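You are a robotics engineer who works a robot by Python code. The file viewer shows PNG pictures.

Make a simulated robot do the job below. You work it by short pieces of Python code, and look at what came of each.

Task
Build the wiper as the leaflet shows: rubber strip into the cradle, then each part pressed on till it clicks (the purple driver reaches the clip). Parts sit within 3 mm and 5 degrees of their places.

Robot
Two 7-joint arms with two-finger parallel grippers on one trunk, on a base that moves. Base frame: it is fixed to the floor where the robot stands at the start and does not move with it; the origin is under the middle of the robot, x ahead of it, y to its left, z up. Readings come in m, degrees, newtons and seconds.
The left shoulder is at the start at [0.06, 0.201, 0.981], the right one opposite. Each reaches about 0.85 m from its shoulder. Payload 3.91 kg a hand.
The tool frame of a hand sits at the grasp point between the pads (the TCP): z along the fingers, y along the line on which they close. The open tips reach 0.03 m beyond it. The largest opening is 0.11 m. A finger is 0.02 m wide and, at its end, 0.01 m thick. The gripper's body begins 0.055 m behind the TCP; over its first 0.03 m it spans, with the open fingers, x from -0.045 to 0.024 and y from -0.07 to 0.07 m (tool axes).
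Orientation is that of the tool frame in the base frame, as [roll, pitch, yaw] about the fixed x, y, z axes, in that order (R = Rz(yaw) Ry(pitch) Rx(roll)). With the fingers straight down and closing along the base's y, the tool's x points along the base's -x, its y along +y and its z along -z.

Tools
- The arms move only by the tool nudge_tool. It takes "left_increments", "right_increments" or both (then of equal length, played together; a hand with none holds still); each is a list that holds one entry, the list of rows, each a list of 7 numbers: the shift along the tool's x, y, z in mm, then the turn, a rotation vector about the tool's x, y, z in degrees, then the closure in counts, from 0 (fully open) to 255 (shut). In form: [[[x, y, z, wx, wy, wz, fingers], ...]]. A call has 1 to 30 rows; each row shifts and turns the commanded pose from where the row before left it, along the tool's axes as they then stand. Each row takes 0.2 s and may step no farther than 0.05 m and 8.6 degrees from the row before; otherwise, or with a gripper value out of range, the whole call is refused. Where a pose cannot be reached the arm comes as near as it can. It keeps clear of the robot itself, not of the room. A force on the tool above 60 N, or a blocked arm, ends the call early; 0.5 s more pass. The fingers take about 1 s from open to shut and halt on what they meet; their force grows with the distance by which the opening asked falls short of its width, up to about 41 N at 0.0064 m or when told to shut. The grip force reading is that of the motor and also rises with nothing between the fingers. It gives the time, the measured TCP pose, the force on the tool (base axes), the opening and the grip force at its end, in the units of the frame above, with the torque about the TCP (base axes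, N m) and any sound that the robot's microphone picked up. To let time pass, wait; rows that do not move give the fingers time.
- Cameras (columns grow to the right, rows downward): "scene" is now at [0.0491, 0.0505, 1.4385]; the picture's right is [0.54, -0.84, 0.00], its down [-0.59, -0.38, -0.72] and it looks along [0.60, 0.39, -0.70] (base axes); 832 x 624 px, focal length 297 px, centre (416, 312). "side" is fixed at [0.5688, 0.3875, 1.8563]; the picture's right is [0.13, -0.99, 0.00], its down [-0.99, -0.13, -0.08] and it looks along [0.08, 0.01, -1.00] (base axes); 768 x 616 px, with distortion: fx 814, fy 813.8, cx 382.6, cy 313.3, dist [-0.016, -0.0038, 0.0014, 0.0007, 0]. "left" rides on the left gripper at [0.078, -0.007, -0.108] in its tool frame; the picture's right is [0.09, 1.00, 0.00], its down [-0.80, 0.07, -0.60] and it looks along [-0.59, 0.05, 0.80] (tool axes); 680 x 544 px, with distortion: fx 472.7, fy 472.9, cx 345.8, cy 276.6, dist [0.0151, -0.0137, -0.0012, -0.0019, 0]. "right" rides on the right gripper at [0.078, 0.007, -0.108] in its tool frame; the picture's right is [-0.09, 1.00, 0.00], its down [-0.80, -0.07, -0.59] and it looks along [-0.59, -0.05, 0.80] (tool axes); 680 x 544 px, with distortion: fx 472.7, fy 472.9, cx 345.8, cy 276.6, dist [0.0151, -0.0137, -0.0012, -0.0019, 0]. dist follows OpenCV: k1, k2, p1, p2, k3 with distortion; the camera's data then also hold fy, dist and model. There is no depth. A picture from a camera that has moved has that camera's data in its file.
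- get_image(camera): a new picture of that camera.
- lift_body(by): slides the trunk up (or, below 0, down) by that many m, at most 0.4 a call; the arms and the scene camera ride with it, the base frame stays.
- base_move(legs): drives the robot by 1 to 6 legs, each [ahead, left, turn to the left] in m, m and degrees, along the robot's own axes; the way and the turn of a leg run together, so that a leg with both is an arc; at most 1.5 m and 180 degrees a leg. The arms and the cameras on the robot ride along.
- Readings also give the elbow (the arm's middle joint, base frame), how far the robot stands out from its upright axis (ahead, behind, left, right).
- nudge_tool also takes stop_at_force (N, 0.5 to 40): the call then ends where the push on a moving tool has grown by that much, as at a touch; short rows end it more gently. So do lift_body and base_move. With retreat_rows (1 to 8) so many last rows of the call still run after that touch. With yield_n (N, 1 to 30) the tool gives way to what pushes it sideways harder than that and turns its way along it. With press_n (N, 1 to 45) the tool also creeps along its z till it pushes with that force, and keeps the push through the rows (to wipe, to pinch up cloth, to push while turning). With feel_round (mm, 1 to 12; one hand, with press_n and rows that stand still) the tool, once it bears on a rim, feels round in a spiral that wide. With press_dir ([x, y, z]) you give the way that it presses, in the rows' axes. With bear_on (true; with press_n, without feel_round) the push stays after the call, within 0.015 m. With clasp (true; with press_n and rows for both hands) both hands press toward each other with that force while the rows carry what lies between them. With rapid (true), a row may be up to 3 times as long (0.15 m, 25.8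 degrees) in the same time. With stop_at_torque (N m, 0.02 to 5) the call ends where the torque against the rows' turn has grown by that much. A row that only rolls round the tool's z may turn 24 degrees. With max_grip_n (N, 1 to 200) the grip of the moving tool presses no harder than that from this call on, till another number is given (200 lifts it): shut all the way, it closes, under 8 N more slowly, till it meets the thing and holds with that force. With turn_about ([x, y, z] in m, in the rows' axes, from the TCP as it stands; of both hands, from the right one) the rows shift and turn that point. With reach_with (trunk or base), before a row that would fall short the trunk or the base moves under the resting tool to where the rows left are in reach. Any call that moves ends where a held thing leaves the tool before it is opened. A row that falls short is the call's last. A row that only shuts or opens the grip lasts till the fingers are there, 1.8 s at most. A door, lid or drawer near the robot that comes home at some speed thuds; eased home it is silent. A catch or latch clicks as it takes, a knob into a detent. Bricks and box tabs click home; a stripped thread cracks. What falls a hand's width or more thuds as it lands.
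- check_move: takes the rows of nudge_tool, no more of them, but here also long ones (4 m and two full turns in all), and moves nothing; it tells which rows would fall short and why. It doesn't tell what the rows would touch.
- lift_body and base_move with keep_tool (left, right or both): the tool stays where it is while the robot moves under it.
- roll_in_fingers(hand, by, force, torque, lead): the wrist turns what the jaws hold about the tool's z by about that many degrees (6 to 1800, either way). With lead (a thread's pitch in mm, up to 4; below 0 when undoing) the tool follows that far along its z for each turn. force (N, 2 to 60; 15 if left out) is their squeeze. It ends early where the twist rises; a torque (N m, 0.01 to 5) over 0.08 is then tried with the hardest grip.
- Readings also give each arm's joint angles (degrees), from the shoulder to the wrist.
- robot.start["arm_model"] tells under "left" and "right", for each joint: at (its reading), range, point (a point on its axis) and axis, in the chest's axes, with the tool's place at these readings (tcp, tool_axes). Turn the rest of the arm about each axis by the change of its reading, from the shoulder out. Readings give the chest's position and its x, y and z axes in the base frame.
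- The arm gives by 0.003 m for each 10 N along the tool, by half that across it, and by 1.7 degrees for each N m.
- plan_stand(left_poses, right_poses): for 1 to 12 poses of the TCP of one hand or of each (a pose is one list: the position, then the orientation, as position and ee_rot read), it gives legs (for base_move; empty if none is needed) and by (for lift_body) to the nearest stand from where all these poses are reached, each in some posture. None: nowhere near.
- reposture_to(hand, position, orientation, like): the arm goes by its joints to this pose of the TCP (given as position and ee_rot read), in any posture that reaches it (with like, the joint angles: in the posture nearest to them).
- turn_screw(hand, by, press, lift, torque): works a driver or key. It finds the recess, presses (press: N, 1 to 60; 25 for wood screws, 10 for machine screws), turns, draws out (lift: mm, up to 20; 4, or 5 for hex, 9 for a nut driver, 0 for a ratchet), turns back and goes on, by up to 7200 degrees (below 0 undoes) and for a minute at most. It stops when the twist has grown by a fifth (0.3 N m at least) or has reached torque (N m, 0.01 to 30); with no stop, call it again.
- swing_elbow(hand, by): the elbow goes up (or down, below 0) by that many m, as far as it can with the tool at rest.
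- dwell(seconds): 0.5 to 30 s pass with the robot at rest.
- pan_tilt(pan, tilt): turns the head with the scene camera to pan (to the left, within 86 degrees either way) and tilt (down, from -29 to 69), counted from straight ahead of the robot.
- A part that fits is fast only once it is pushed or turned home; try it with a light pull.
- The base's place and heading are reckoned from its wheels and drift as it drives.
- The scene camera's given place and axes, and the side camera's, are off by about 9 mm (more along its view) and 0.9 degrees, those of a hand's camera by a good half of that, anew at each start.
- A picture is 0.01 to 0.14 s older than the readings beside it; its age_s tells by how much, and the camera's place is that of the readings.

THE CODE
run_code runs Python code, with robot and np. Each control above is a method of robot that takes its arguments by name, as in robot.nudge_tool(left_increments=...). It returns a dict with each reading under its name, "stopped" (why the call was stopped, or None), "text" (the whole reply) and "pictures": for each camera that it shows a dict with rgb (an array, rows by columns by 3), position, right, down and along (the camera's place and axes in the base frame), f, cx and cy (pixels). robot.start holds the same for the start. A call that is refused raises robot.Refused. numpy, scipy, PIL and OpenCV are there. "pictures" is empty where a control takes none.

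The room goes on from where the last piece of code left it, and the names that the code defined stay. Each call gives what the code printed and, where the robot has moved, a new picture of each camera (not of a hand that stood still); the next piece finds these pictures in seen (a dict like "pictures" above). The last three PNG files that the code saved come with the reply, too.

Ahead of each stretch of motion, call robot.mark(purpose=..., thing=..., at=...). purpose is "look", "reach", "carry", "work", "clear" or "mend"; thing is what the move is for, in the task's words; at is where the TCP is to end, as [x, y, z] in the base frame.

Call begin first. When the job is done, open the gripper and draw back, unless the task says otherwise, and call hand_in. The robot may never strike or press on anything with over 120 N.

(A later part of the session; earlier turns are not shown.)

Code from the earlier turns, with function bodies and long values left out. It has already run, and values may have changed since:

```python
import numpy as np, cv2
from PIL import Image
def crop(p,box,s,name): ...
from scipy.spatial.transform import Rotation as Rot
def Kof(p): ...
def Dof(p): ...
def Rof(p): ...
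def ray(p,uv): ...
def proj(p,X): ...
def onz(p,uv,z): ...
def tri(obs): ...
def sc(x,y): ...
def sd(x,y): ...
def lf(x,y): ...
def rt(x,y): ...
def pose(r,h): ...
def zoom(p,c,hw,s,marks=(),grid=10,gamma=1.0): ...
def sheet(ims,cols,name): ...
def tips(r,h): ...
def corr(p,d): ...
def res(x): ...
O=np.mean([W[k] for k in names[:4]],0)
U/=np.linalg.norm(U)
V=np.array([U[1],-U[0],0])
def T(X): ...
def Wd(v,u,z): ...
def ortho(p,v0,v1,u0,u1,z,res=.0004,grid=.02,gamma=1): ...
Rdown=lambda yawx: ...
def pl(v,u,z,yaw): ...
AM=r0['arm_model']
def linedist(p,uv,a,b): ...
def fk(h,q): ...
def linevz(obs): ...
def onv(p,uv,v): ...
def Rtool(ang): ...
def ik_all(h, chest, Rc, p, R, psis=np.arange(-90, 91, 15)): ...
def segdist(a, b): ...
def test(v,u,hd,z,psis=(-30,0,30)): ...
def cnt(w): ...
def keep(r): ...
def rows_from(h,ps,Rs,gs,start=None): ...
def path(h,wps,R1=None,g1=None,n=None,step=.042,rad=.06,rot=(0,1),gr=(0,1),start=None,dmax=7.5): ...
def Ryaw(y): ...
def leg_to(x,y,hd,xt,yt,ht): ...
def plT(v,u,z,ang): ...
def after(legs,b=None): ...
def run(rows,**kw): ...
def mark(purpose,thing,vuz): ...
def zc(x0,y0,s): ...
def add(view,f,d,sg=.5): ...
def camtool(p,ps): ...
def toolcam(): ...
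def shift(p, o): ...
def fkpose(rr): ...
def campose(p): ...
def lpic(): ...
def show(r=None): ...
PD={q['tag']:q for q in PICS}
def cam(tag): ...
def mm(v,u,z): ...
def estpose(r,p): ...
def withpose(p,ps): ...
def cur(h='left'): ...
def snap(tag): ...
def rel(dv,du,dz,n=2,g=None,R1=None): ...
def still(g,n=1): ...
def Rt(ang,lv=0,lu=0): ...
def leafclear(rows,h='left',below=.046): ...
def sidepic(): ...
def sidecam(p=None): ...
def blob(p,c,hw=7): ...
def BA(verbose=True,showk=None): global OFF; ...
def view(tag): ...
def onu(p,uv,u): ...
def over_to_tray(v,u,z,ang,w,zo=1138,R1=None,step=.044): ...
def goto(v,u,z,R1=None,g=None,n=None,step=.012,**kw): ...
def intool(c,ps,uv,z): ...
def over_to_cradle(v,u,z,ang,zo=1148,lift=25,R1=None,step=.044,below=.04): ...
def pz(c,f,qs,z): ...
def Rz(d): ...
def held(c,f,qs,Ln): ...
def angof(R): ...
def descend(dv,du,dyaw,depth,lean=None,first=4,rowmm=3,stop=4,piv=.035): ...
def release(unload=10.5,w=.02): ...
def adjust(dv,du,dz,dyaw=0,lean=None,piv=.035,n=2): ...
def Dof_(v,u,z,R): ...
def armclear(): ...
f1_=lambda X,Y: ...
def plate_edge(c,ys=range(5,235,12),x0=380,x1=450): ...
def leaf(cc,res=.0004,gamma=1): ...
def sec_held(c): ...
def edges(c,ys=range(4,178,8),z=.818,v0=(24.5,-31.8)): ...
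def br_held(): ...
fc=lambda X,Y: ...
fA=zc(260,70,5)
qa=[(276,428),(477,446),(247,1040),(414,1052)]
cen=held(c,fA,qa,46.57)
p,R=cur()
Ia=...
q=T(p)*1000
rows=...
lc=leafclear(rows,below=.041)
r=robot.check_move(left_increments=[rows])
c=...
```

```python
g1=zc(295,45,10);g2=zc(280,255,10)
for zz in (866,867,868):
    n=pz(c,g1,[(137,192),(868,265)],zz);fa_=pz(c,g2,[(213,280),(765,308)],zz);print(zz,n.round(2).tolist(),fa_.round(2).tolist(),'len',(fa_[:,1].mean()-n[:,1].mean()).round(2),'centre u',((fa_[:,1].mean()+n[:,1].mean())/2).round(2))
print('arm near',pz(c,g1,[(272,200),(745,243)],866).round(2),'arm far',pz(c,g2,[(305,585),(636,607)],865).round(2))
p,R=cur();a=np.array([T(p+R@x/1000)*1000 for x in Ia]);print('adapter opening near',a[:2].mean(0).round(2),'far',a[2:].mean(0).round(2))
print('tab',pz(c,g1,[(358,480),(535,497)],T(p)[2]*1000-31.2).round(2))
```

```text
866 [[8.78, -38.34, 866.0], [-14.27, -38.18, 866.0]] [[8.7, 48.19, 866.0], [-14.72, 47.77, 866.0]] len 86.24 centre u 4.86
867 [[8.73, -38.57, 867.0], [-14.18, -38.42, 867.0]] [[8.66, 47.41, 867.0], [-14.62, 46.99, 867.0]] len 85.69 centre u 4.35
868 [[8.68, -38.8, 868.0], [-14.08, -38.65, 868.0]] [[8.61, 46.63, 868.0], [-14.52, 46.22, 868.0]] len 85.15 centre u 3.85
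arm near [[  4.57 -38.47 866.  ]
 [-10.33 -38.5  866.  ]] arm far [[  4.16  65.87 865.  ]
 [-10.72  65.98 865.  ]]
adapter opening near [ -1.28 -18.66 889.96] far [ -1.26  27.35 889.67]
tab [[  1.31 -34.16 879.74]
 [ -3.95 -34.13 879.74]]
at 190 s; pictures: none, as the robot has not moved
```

```python
p,R=cur()
r=run(rel(-1.2,-.4,-3,n=2,R1=Rz(.15)@R)+[[0,0,2,0,0,0,255]]*3,stop_at_force=4)
c=snap('ad_c2')
Image.fromarray(zoom(c,(335,190),(75,130),5,grid=20,gamma=.55)).save('a.png');k=edges(c,ys=list(range(4,70,6))+[160,170,180])
```

```text
t 191.1 vuz [ -3.45   5.12 902.16] ang -90.20 lean 0.13 -0.11 F [ 0.2 -1.6  3. ] M [-0.06  0.02  0.01] w 0.0172 gf 40.7 elb [ 0.178 -0.152  1.308] q [88, 36, -33, 85, 36, 50, -49] cz 1.119 stopped None
side 0 slope 0.165 at u=-27 v=23.94 rms 0.06
side 1 slope -0.152 at u=-32 v=-31.61 rms 0.02
mid slope 0.006 at u -32: -3.84
at 191 s; pictures: scene, left, side, a.png
```

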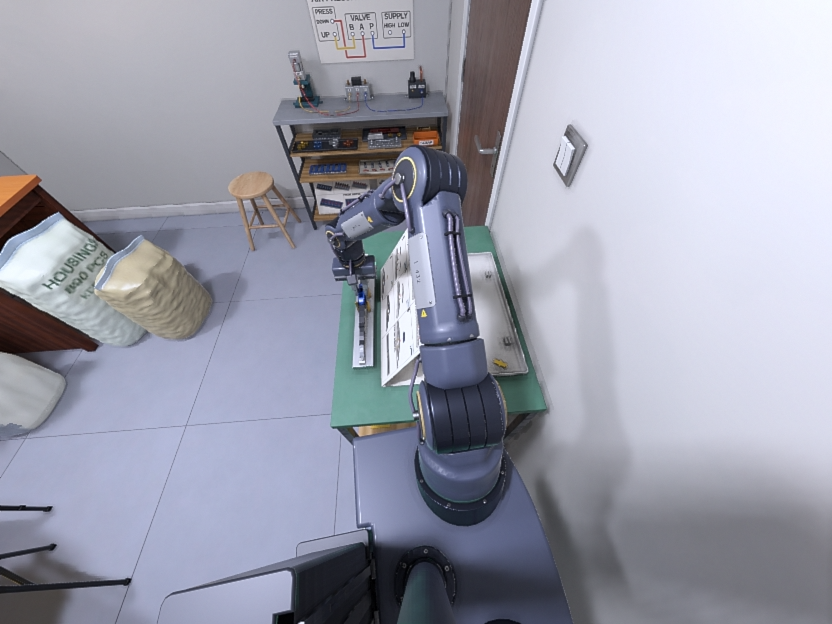

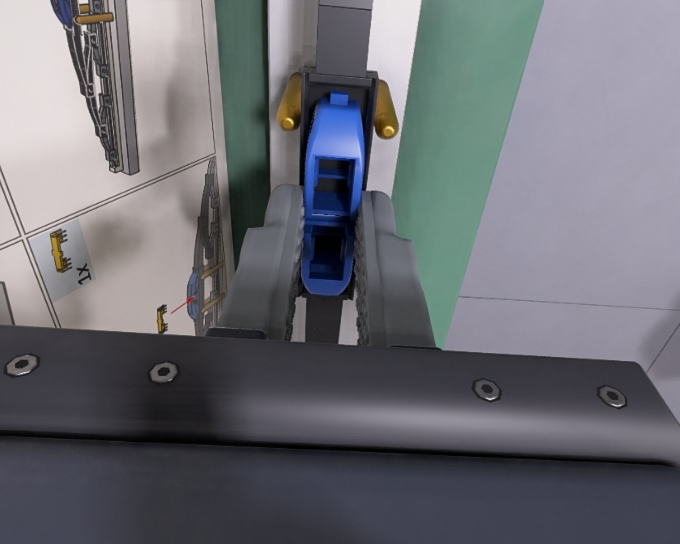

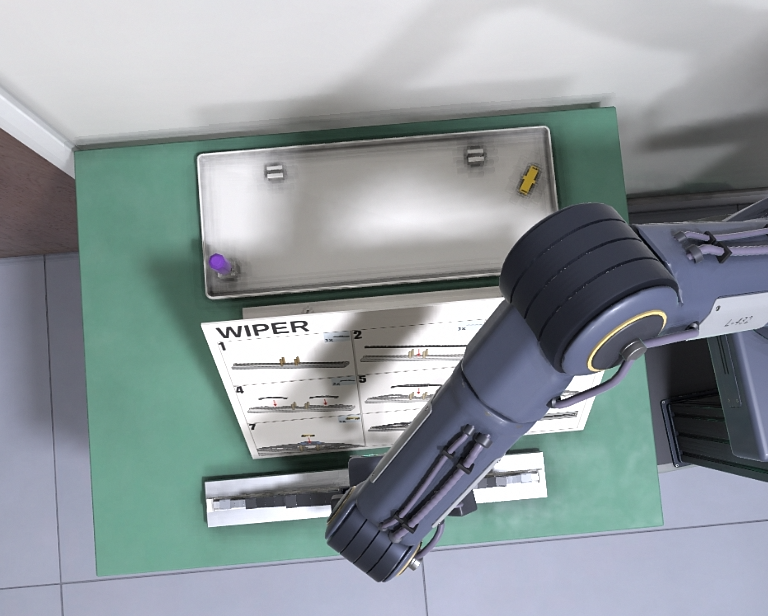

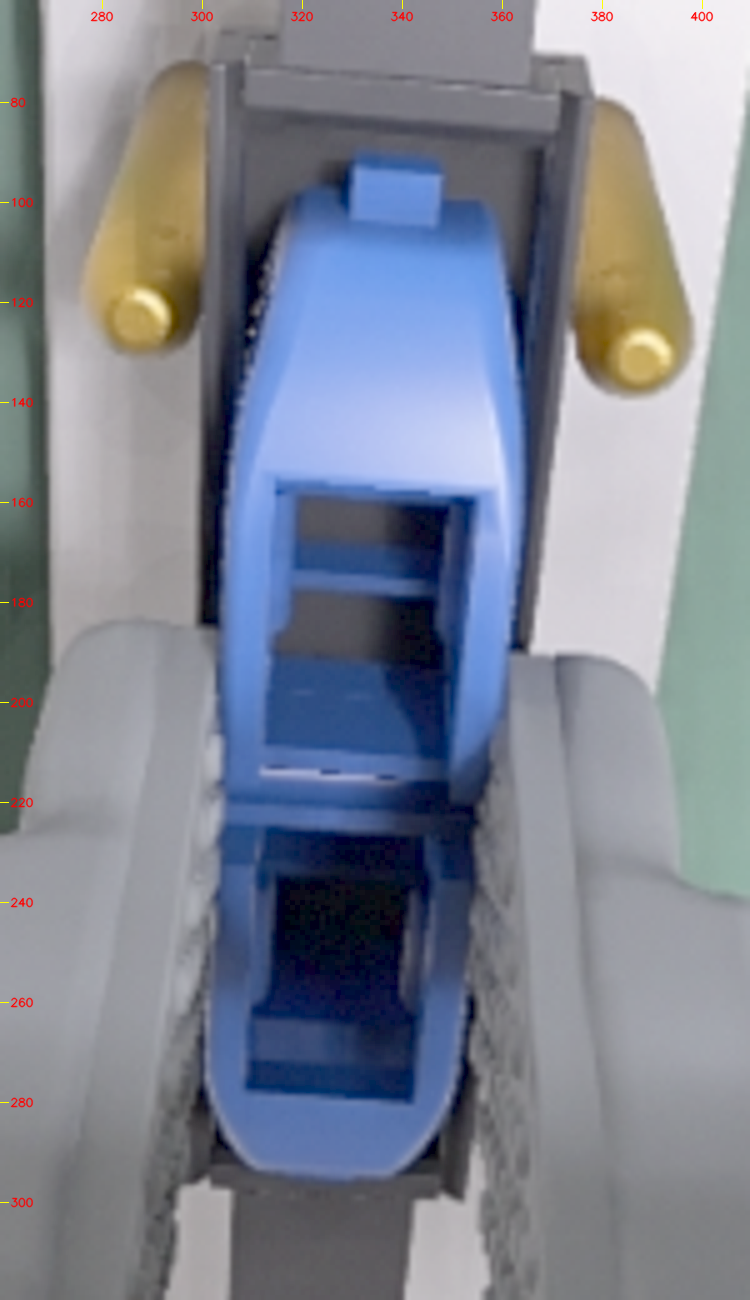

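```python
mark('work','blue adapter',(-.0034,.005,.900))
r=run(still(255,7),press_n=20)
c=snap('ad_c3')
Image.fromarray(zoom(c,(335,190),(75,130),5,grid=20,gamma=.55)).save('a.png');k=edges(c,ys=list(range(4,70,6))+[160,170,180])
```

```text
t 192.7 vuz [ -3.65   5.3  901.03] ang -90.14 lean 0.07 0.11 F [ 1.3 -2.3 20.1] M [-0.04 -0.    0.02] w 0.0172 gf 40.8 elb [ 0.176 -0.148  1.308] q [89, 36, -33, 85, 36, 50, -49] cz 1.1176 stopped None
   >> heard: snap
side 0 slope 0.048 at u=-27 v=24.17 rms 0.04
side 1 slope -0.171 at u=-32 v=-31.44 rms 0.03
mid slope -0.061 at u -32: -3.64
at 193 s; pictures: scene, side, a.png
```

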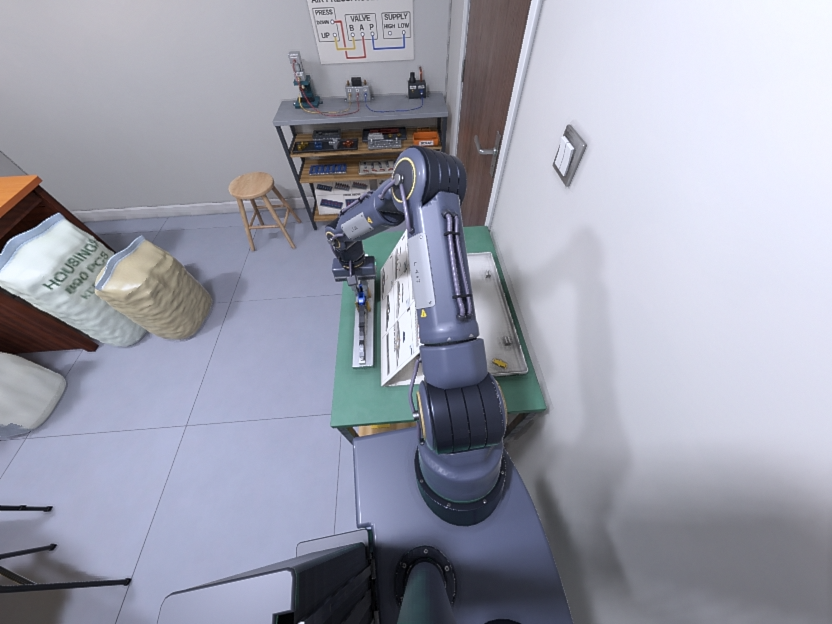

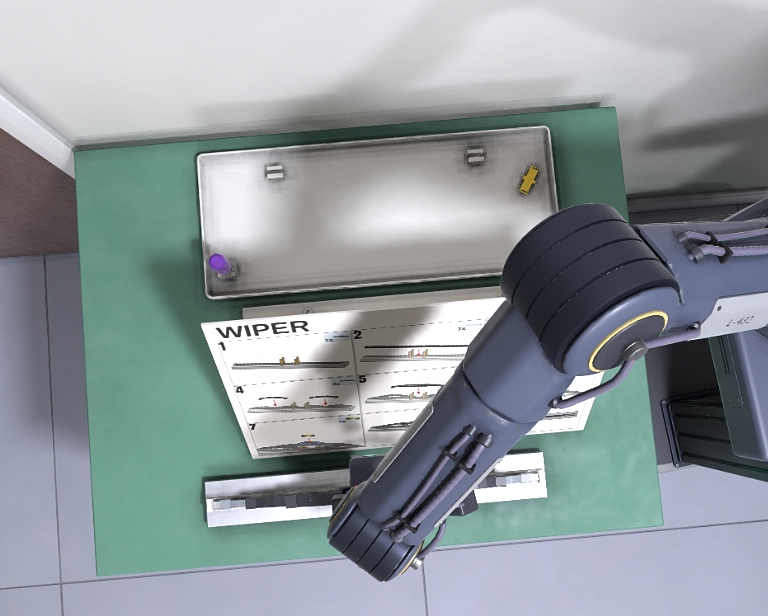

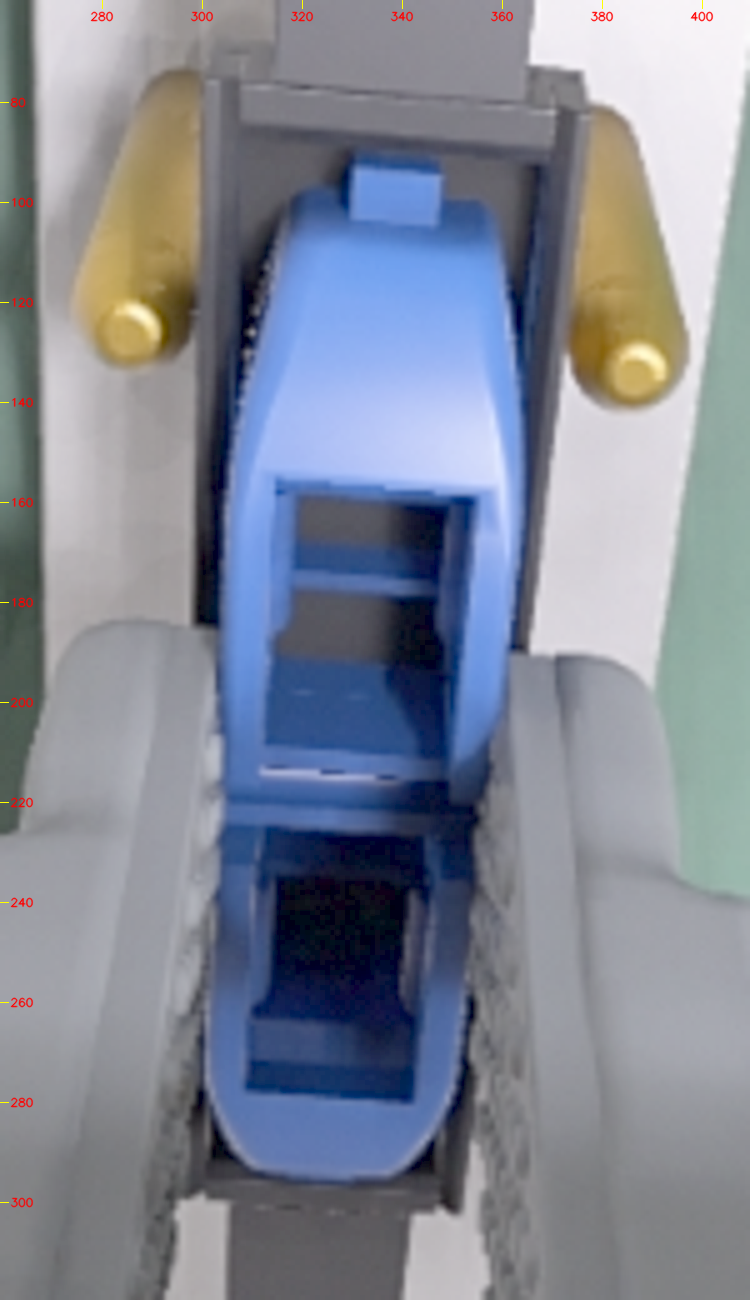

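```python
best=[]
for t in PD:
    cc=cam(t);uv=proj(cc,mm(373,-225,812)[None])[0];d=(mm(373,-225,812)-cc['position'])
    if -30<uv[0]<710 and -30<uv[1]<345 and d@cc['along']>0 and T(np.array(cc['position']))[0]>.2: best.append((t,uv.round(0),round(np.linalg.norm(d),3)))
print(best)
ims=[zoom(cam(t),uv,70,4,grid=20,gamma=.7) for t,uv,d in best]
sheet(ims,3,'a.png')
def leaf2(cc,u0,u1,s0,s1,res=.0001):
    A=np.array([.047,.807]);B=np.array([.200,1.065]);Ln=np.linalg.norm(B-A);e=(B-A)/Ln
    s=np.arange(s1,s0,-res);us=np.arange(u1,u0,-res);ss,uu=np.meshgrid(s,us,indexing='ij')
    X=O+(A[0]+ss*e[0])[...,None]*V+uu[...,None]*U+(A[1]+ss*e[1])[...,None]*np.array([0,0,1.])
    uv=proj(cc,X.reshape(-1,3)).reshape(*ss.shape,2).astype(np.float32)
    return cv2.remap(cc['rgb'],uv[...,0],uv[...,1],cv2.INTER_CUBIC)
ims=[leaf2(cam('sA_c3'),.055,.105,.01,.06,.00008),leaf2(cam('br_c6'),.0,.05,.06,.11,.00008),leaf2(cam('sB_c1'),-.08,-.03,.03,.08,.00008),leaf2(cam('br_c1'),-.08,-.03,.03,.08,.00008),leaf2(cam('y4_c2'),-.215,-.165,.02,.07,.00008),leaf2(cam('y4_c4'),-.215,-.165,.02,.07,.00008)]
sheet(ims,3,'b.png')
```

```text
[('y1_h', array([-17., 226.]), np.float64(0.446))]
at 193 s; pictures: a.png, b.png
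```

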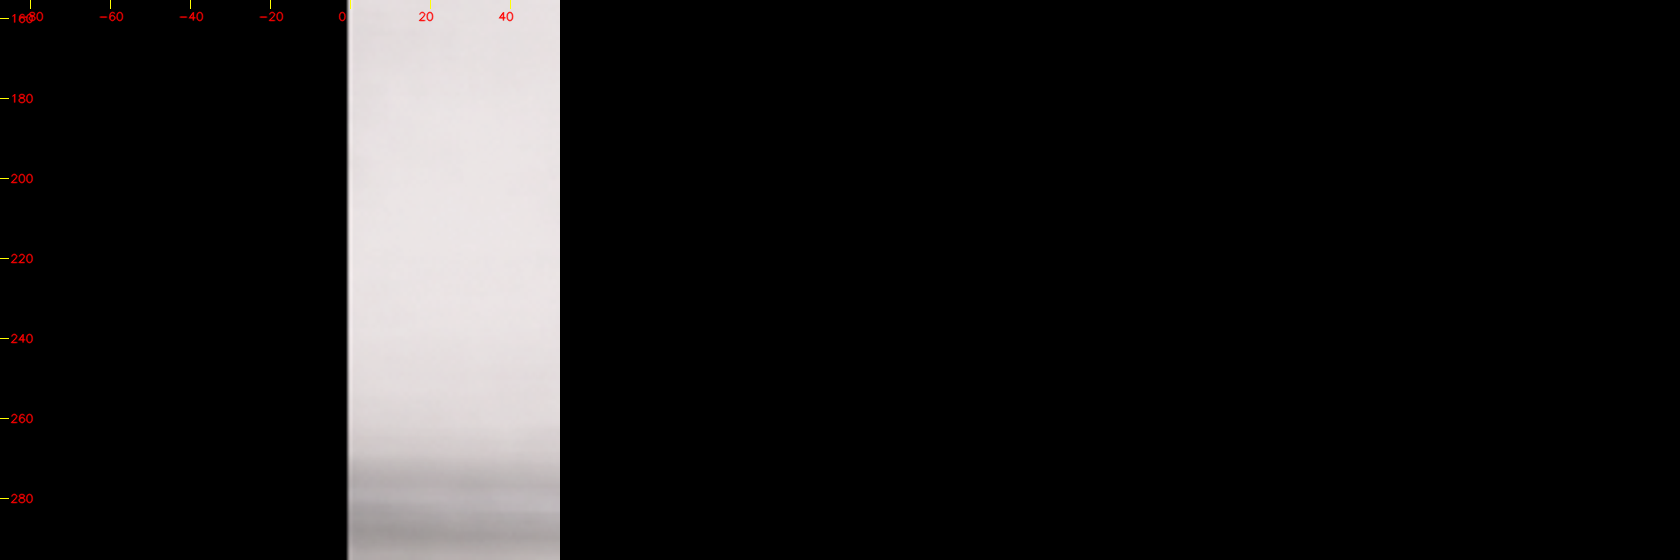

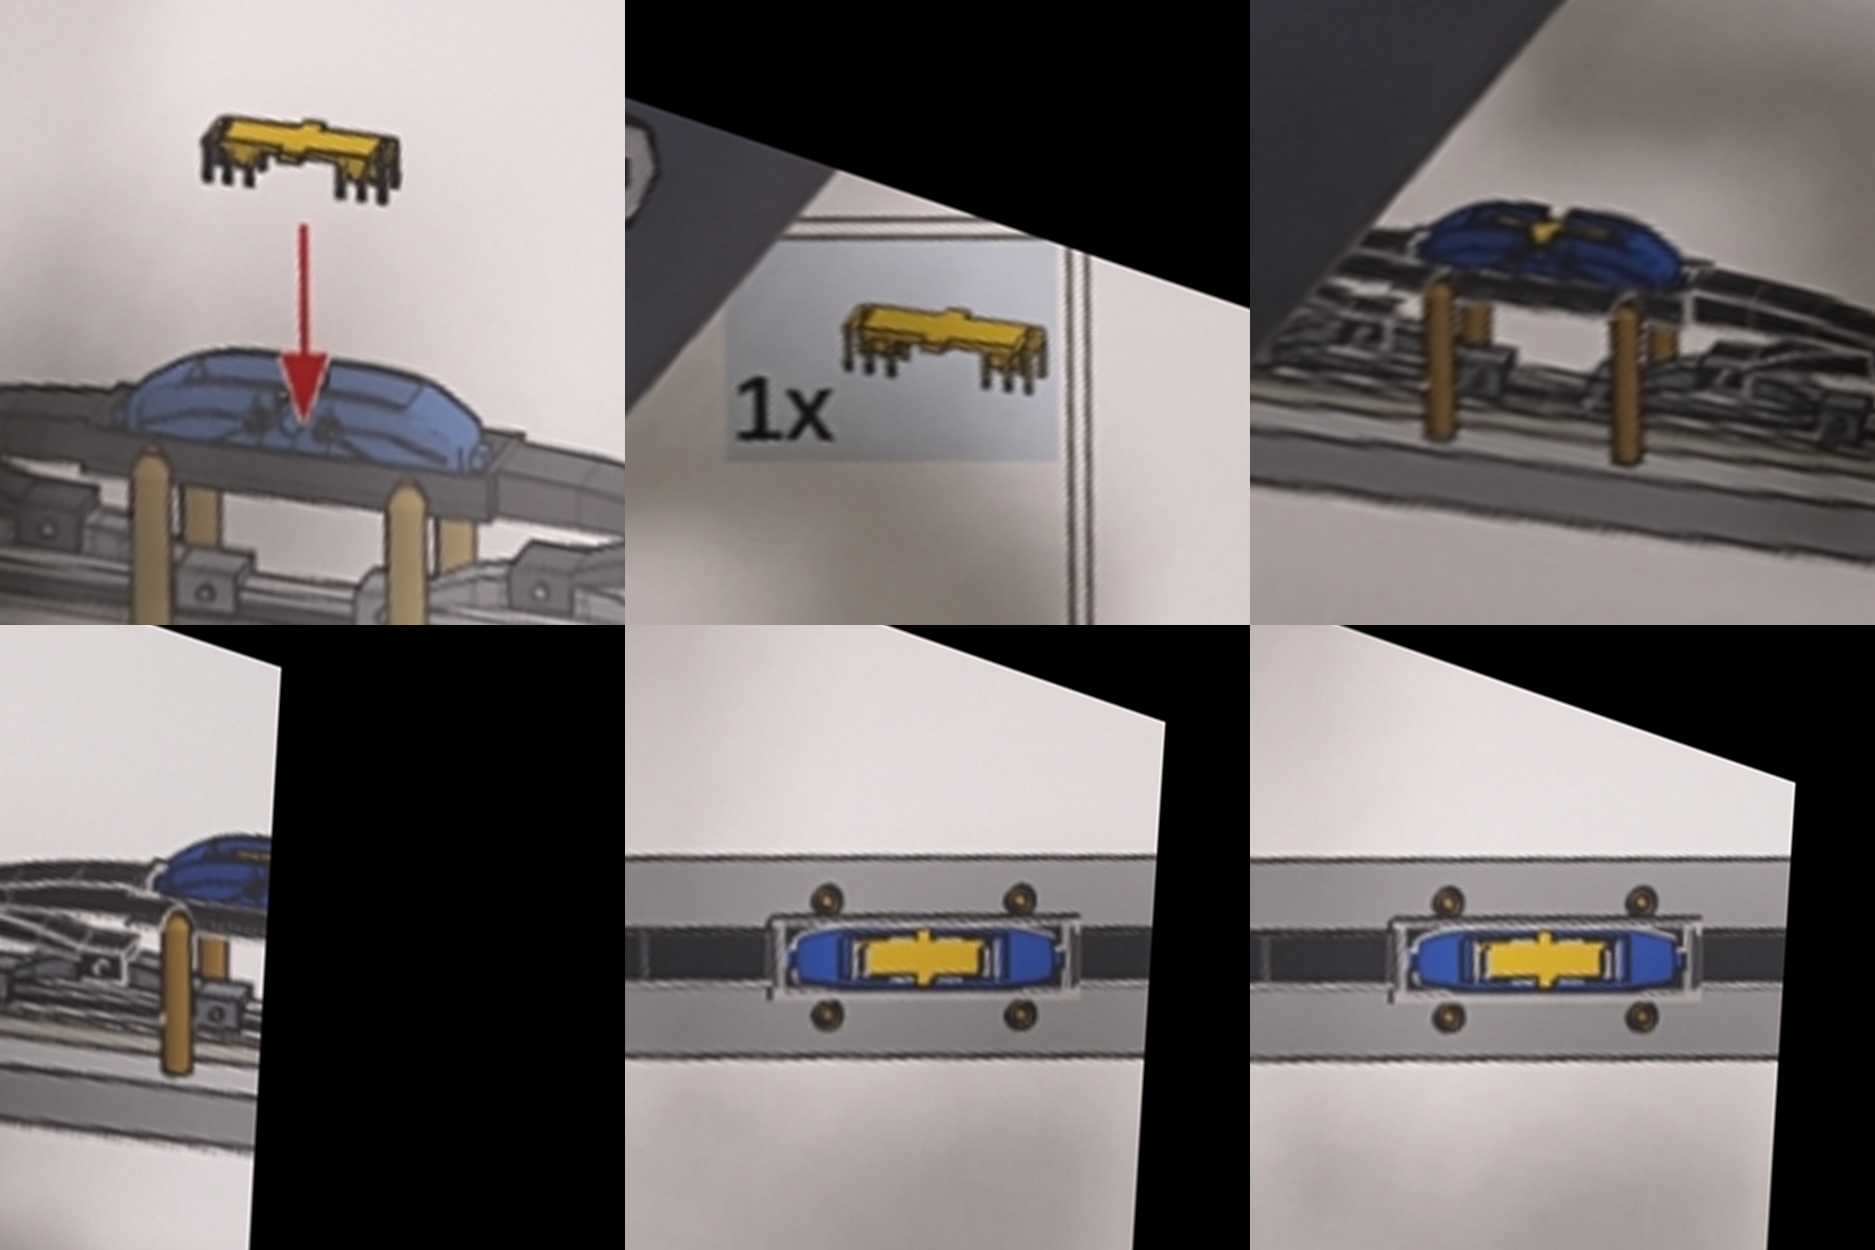

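```python
mark('clear','blue adapter',(-.0035,.005,.94))
release(9.3,w=.026)
q=T(cur()[0])*1000
rows=path('left',[mm(q[0],q[1],940),mm(95,-15,1138),mm(345,-65,1138),mm(372.3,-225.7,925),mm(372.3,-225.7,871)],Rt(-211.9),cnt(.026),rad=[.08,.08,.08,.03],step=.044,rot=(.1,.88),gr=(.1,.7))
lc=leafclear(rows,below=.031);print(len(rows),lc);r=robot.check_move(left_increments=[rows]);print(r['text'])
p,R=cur()
for w in rows:
    p=p+R@np.array(w[:3])/1000;R=R@Rot.from_rotvec(w[3:6],degrees=True).as_matrix();print((T(p)*1000).round(0),round(angof(R)),end='; ')
```

```text
t 193.8 vuz [ -2.1    5.68 902.  ] ang -90.14 lean 0.15 0.13 F [ 0.1 -0.2 -0.4] M [ 0.03  0.01 -0.02] w 0.0264 gf 0.1 elb [ 0.177 -0.151  1.309] q [88, 36, -33, 85, 36, 50, -49] cz 1.1194 stopped None
23 0.043
every row is in reach
[ -2.   6. 913.] -90; [  4.   4. 939.] -90; [ 16.   2. 975.] -90; [  32.   -2. 1009.] -97; [  48.   -5. 1043.] -104; [  65.   -9. 1076.] -112; [  88.  -13. 1106.] -119; [ 119.  -20. 1127.] -127; [ 154.  -27. 1137.] -134; [ 191.  -34. 1138.] -141; [ 229.  -42. 1138.] -149; [ 266.  -49. 1138.] -156; [ 302.  -59. 1134.] -164; [ 331.  -76. 1119.] -171; [ 349.  -98. 1094.] -179; [ 354. -121. 1064.] 174; [ 358. -143. 1034.] 167; [ 362. -166. 1004.] 159; [ 366. -189.  974.] 152; [ 370. -211.  944.] 148; [ 372. -225.  909.] 148; [ 372. -226.  882.] 148; [ 372. -226.  871.] 148;
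at 194 s; pictures: scene, left, side
```

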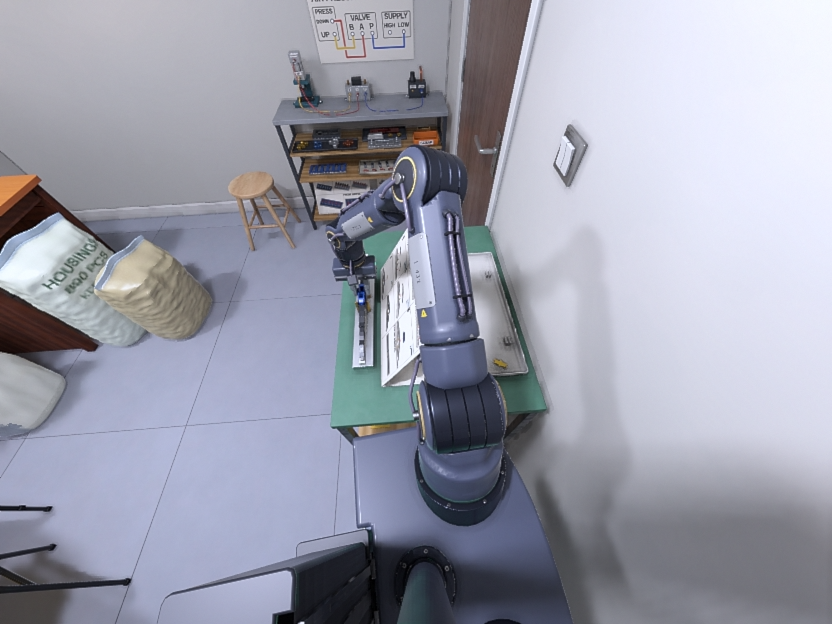

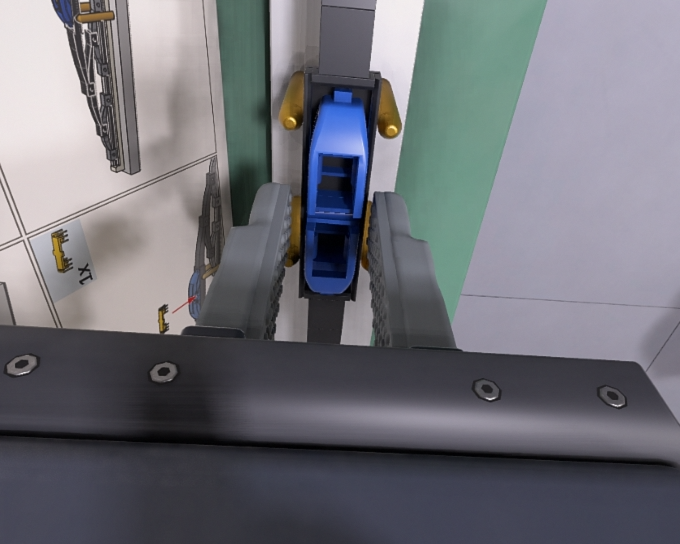

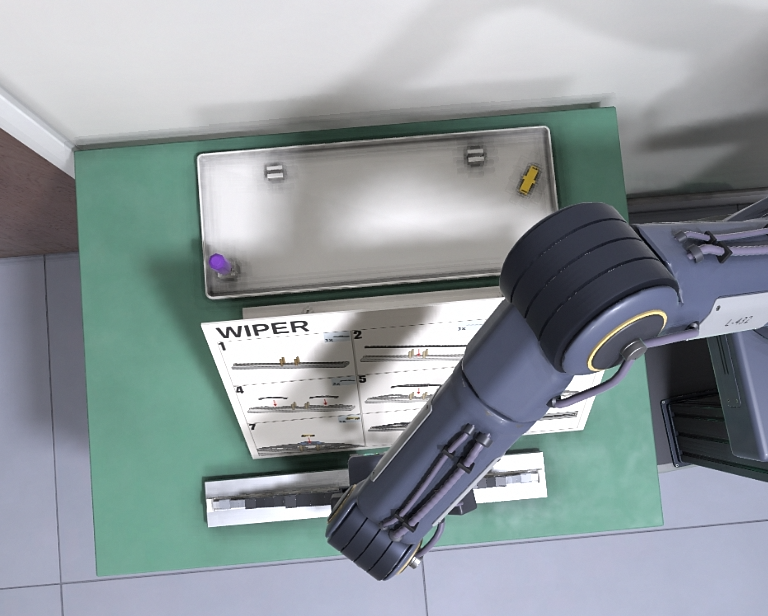

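```python
snap('ad_rel')
mark('reach','yellow clip',(.3723,-.2257,.842))
run(rows);armclear()
c=snap('cl_h')
sheet([ortho(c,.345,.40,-.265,-.2,.815,res=.00007,grid=.005,gamma=.8),zoom(c,(335,160),(65,65),6,grid=10,gamma=.8)],2,'a.png')
```

```text
t 199.5 vuz [ 371.65 -225.87  870.54] ang 148.47 lean 0.15 -0.15 F [-0.6  0.2 -0.7] M [ 0.01 -0.01  0.  ] w 0.0264 gf 0.1 elb [ 0.301 -0.245  1.38 ] q [32, 25, -14, 131, -38, 13, -46] cz 1.1188 stopped None
upper 0.165 fore 0.169 psi 8 D 0.273
at 200 s; pictures: scene, left, side, a.png
```

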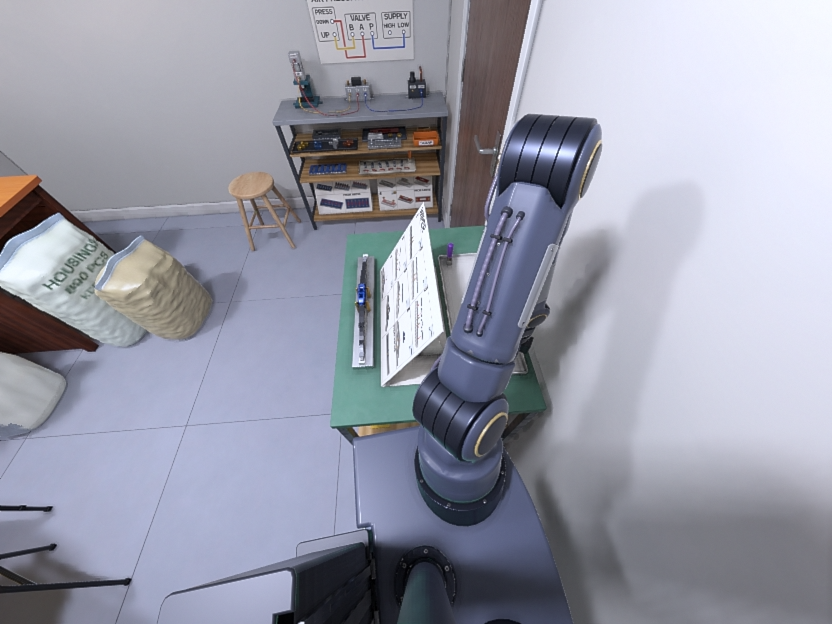

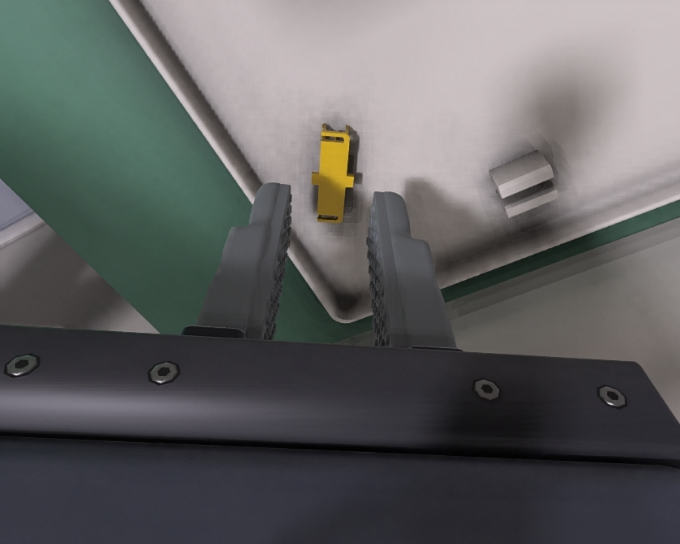

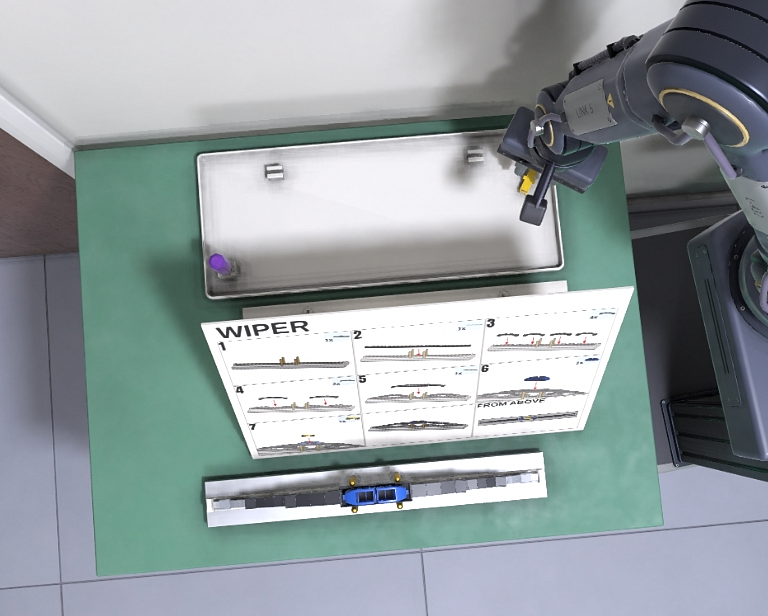

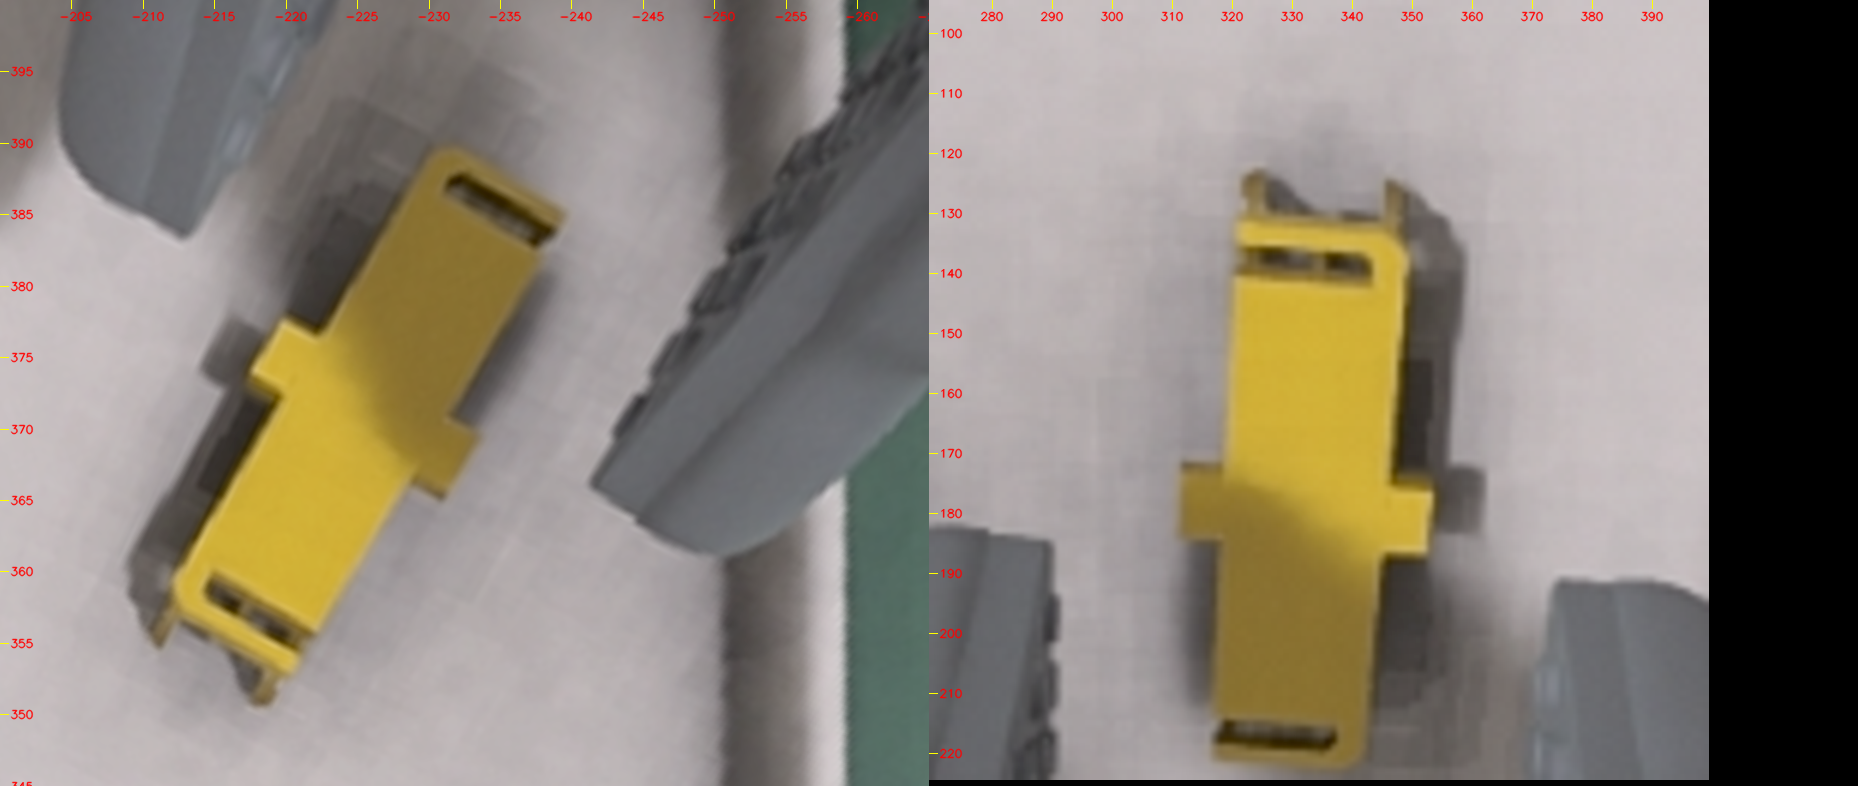

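```python
def stack(u0,u1,s0,s1,res=.00003,m=.004):
    A=np.array([.047,.807]);B=np.array([.200,1.065]);e=(B-A)/np.linalg.norm(B-A);sm=(s0+s1)/2
    Xc=Wd(A[0]+sm*e[0],(u0+u1)/2,A[1]+sm*e[1]);L_=[]
    for t in PD:
        cc=cam(t);d=Xc-cc['position']
        if T(np.array(cc['position']))[0]>.1 or d@cc['along']<=0: continue
        uv=proj(cc,Xc[None])[0]
        if 25<uv[0]<230 and 25<uv[1]<300: L_.append((np.linalg.norm(d),t))
    L_.sort();print([(t,round(d,3)) for d,t in L_])
    ims=[leaf2(cam(t),u0-m,u1+m,s0-m,s1+m,res).astype(np.float32) for d,t in L_[:12]]
    ref=cv2.cvtColor(ims[0],cv2.COLOR_RGB2GRAY);acc=[ims[0]]
    for im in ims[1:]:
        g=cv2.cvtColor(im,cv2.COLOR_RGB2GRAY);(dx,dy),_=cv2.phaseCorrelate(cv2.GaussianBlur(ref,(0,0),6),cv2.GaussianBlur(g,(0,0),6),cv2.createHanningWindow(ref.shape[::-1],cv2.CV_32F))
        W_=np.array([[1,0,dx],[0,1,dy]],np.float32)
        try:
            cc_,W_=cv2.findTransformECC(cv2.GaussianBlur(ref,(0,0),5),cv2.GaussianBlur(g,(0,0),5),W_,cv2.MOTION_AFFINE,(3,100,1e-6))
            if cc_>.93: acc.append(cv2.warpAffine(im,W_,ref.shape[::-1],flags=cv2.INTER_LINEAR+cv2.WARP_INVERSE_MAP,borderMode=cv2.BORDER_REPLICATE))
        except cv2.error: pass
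    a=np.mean(acc,0);a=a+1.2*(a-cv2.GaussianBlur(a,(0,0),10));print(len(acc));k=int(m/res*.7)
    return np.clip(a*1.2,0,255).astype(np.uint8)[k:-k,k:-k]
i1=stack(.071,.091,.041,.053);i2=stack(.015,.035,.076,.088);i3=stack(-.200,-.178,.037,.049)
sheet([i1,i2,i3],2,'a.png')
```

```text
[('sA_c3', np.float64(0.166)), ('sA_c2', np.float64(0.168)), ('st_c6', np.float64(0.178)), ('sA_c1', np.float64(0.178)), ('st_c5', np.float64(0.181)), ('st_c4', np.float64(0.183)), ('y2_c7', np.float64(0.184)), ('y2_c5', np.float64(0.185)), ('y2_c3', np.float64(0.185)), ('y2_c4', np.float64(0.185)), ('st_c3', np.float64(0.185)), ('y2_c2', np.float64(0.187)), ('y2_c6', np.float64(0.188)), ('y2_c1', np.float64(0.193)), ('st_c2', np.float64(0.2)), ('st_rel', np.float64(0.235)), ('st_c1', np.float64(0.26))]
3
[('y1_c6', np.float64(0.148)), ('br_c6', np.float64(0.182)), ('br_c5', np.float64(0.183)), ('br_c3', np.float64(0.184)), ('br_c4', np.float64(0.184)), ('br_c2', np.float64(0.186)), ('br_c1', np.float64(0.192)), ('br_c1b', np.float64(0.192)), ('ad_rel', np.float64(0.192)), ('ad_c3', np.float64(0.192)), ('ad_c2', np.float64(0.193)), ('st_rel', np.float64(0.195)), ('ad_c1', np.float64(0.198)), ('st_c1', np.float64(0.219))]
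1
[('y4_c5', np.float64(0.16)), ('y4_c4', np.float64(0.161)), ('y4_c6', np.float64(0.161)), ('y4_c3', np.float64(0.166)), ('y4_c2', np.float64(0.166)), ('y4_c1', np.float64(0.168))]
6
at 200 s; pictures: a.png
```

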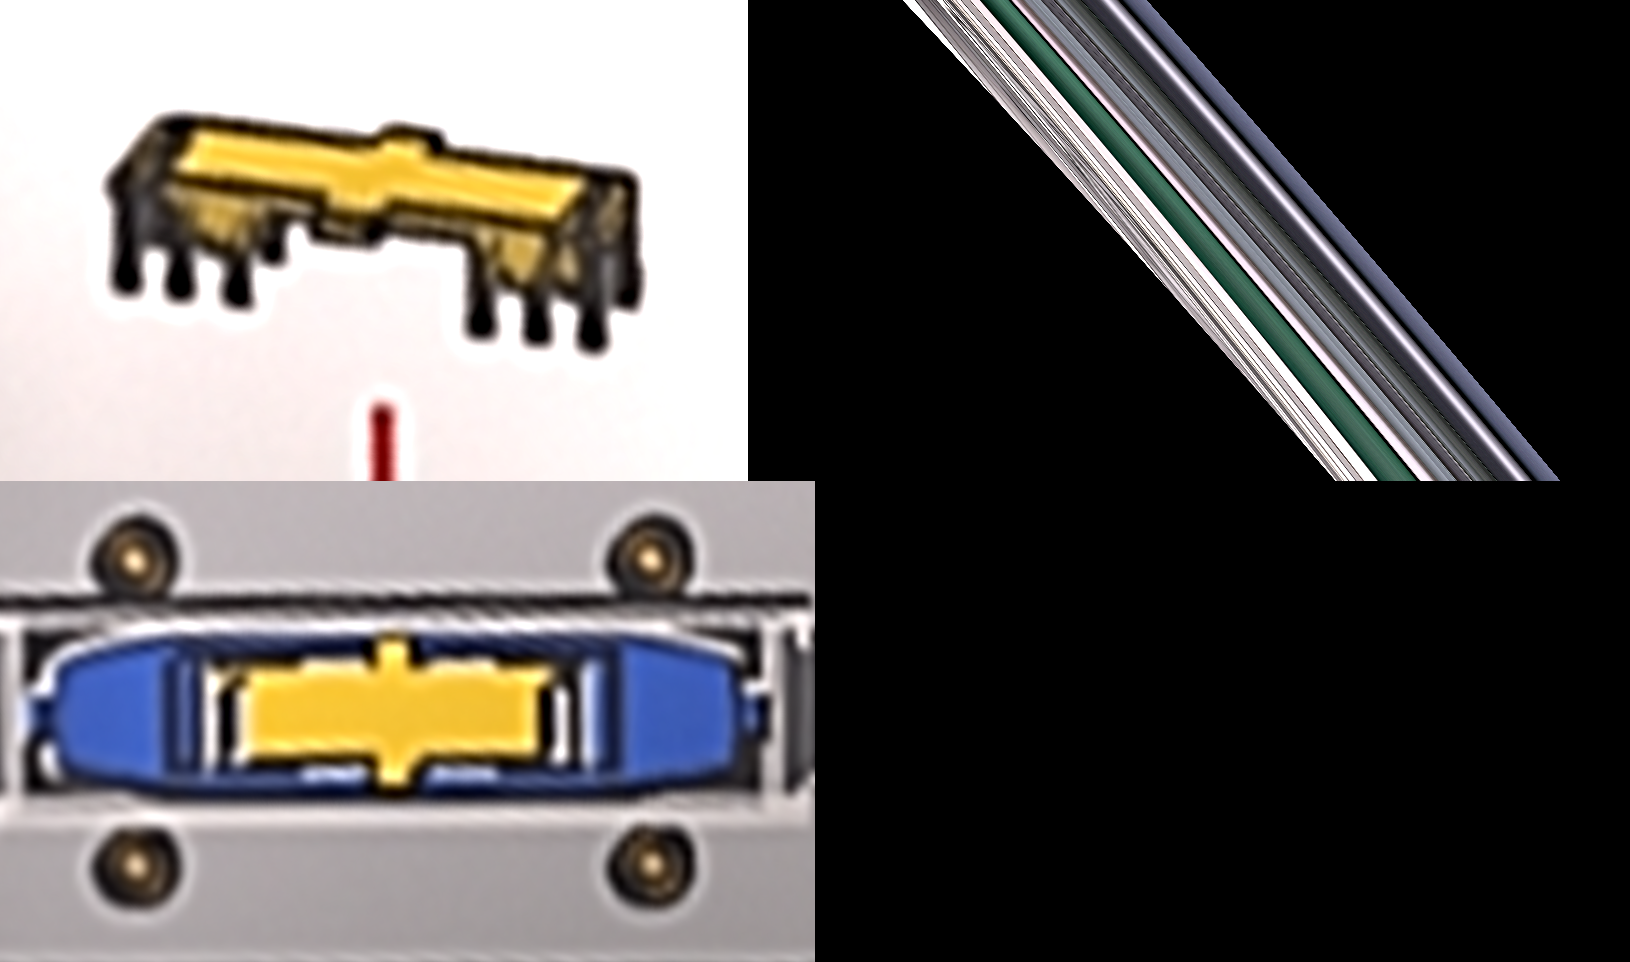

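```python
def stack2(tags,u0,u1,s0,s1,res=.00003,m=.003,sharp=1.0):
    ims=[leaf2(cam(t),u0-m,u1+m,s0-m,s1+m,res).astype(np.float32) for t in tags]
    ims=[im/np.percentile(im,60)*170 for im in ims]
    ref=cv2.cvtColor(ims[0],cv2.COLOR_RGB2GRAY);acc=[ims[0]]
    for im in ims[1:]:
        g=cv2.cvtColor(im,cv2.COLOR_RGB2GRAY);k=int(m/res)
        rs=cv2.matchTemplate(g,ref[k:-k,k:-k],cv2.TM_CCOEFF_NORMED);_,_,_,(x,y)=cv2.minMaxLoc(rs)
        W_=np.array([[1,0,x-k],[0,1,y-k]],np.float32);mk_=np.zeros(ref.shape,np.uint8);mk_[k//2:-k//2,k//2:-k//2]=1
        try:
            cc_,W_=cv2.findTransformECC(cv2.GaussianBlur(ref,(0,0),4),cv2.GaussianBlur(g,(0,0),4),W_,cv2.MOTION_AFFINE,(3,100,1e-6),mk_,5)
            print(round(cc_,2),end=' ')
            if cc_>.85: acc.append(cv2.warpAffine(im,W_,ref.shape[::-1],flags=cv2.INTER_LINEAR+cv2.WARP_INVERSE_MAP,borderMode=cv2.BORDER_REPLICATE))
        except cv2.error: pass
    a=np.mean(acc,0);a=a+sharp*(a-cv2.GaussianBlur(a,(0,0),9));print(len(acc));k=int(m/res*.7)
    return (255*(np.clip(a/200,0,1))**.7).astype(np.uint8)[k:-k,k:-k]
i1=stack2(['sA_c3','sA_c2','sA_c1','y2_c7','y2_c5','y2_c3','y2_c4','y2_c2','y2_c6','y2_c1'],.071,.091,.041,.053)
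i2=stack2(['br_c6','br_c5','br_c3','br_c2','br_c1','ad_rel','ad_c3','ad_c2','ad_c1'],.014,.034,.076,.088)
i3=stack2(['y4_c5','y4_c4','y4_c6','y4_c3','y4_c2','y4_c1'],-.199,-.179,.037,.049,sharp=.6)
sheet([i1,i2,i3],2,'a.png')
```

```text
1.0 0.99 0.95 0.94 0.94 0.94 0.93 0.93 0.93 10
0.99 1.0 1.0 0.98 0.99 0.99 0.99 0.99 9
1.0 1.0 0.99 0.99 0.99 6
at 200 s; pictures: a.png
```

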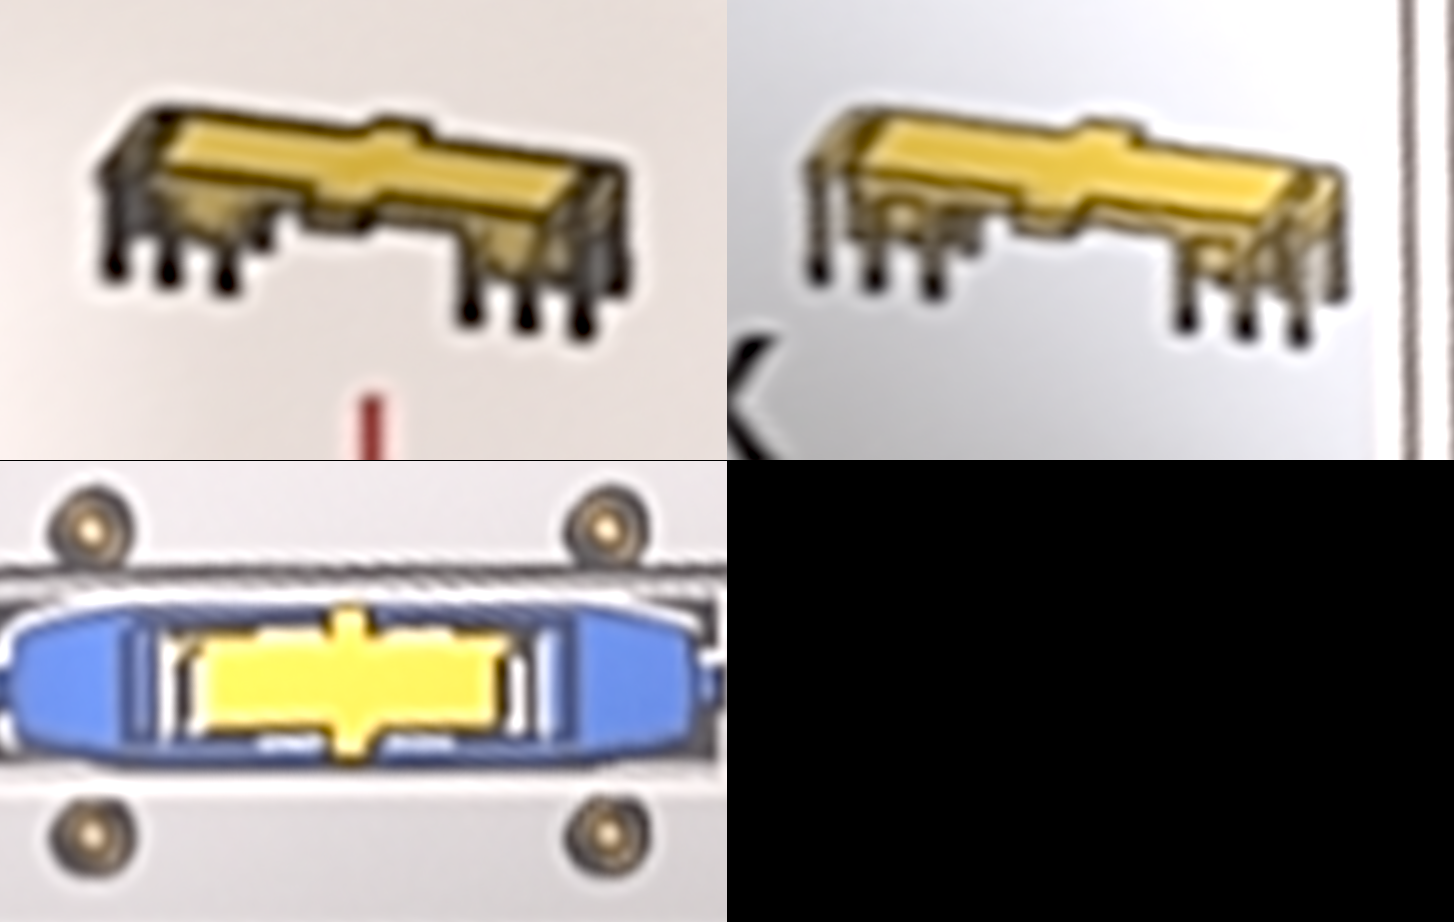

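```python
q=T(cur()[0])*1000
for angt in (90.1,):
    rows=path('left',[mm(q[0],q[1],q[2]+30),mm(345,-65,1146),mm(95,-15,1146),mm(-3.1,4.3,975),mm(-3.1,4.3,915)],Rt(angt),rad=[.012,.08,.08,.04],step=.044,rot=(.18,.85))
    print(len(rows),leafclear(rows,below=.041));r=robot.check_move(left_increments=[rows]);print(r['text'])
print(AM['left']['range'])
```

```text
21 0.042
every row is in reach
[[-129.0, 129.0], [-84.0, 118.0], [-147.0, 147.0], [2.0, 152.0], [-164.0, 164.0], [-115.0, 115.0], [-172.0, 172.0]]
at 200 s; pictures: scene, side
```

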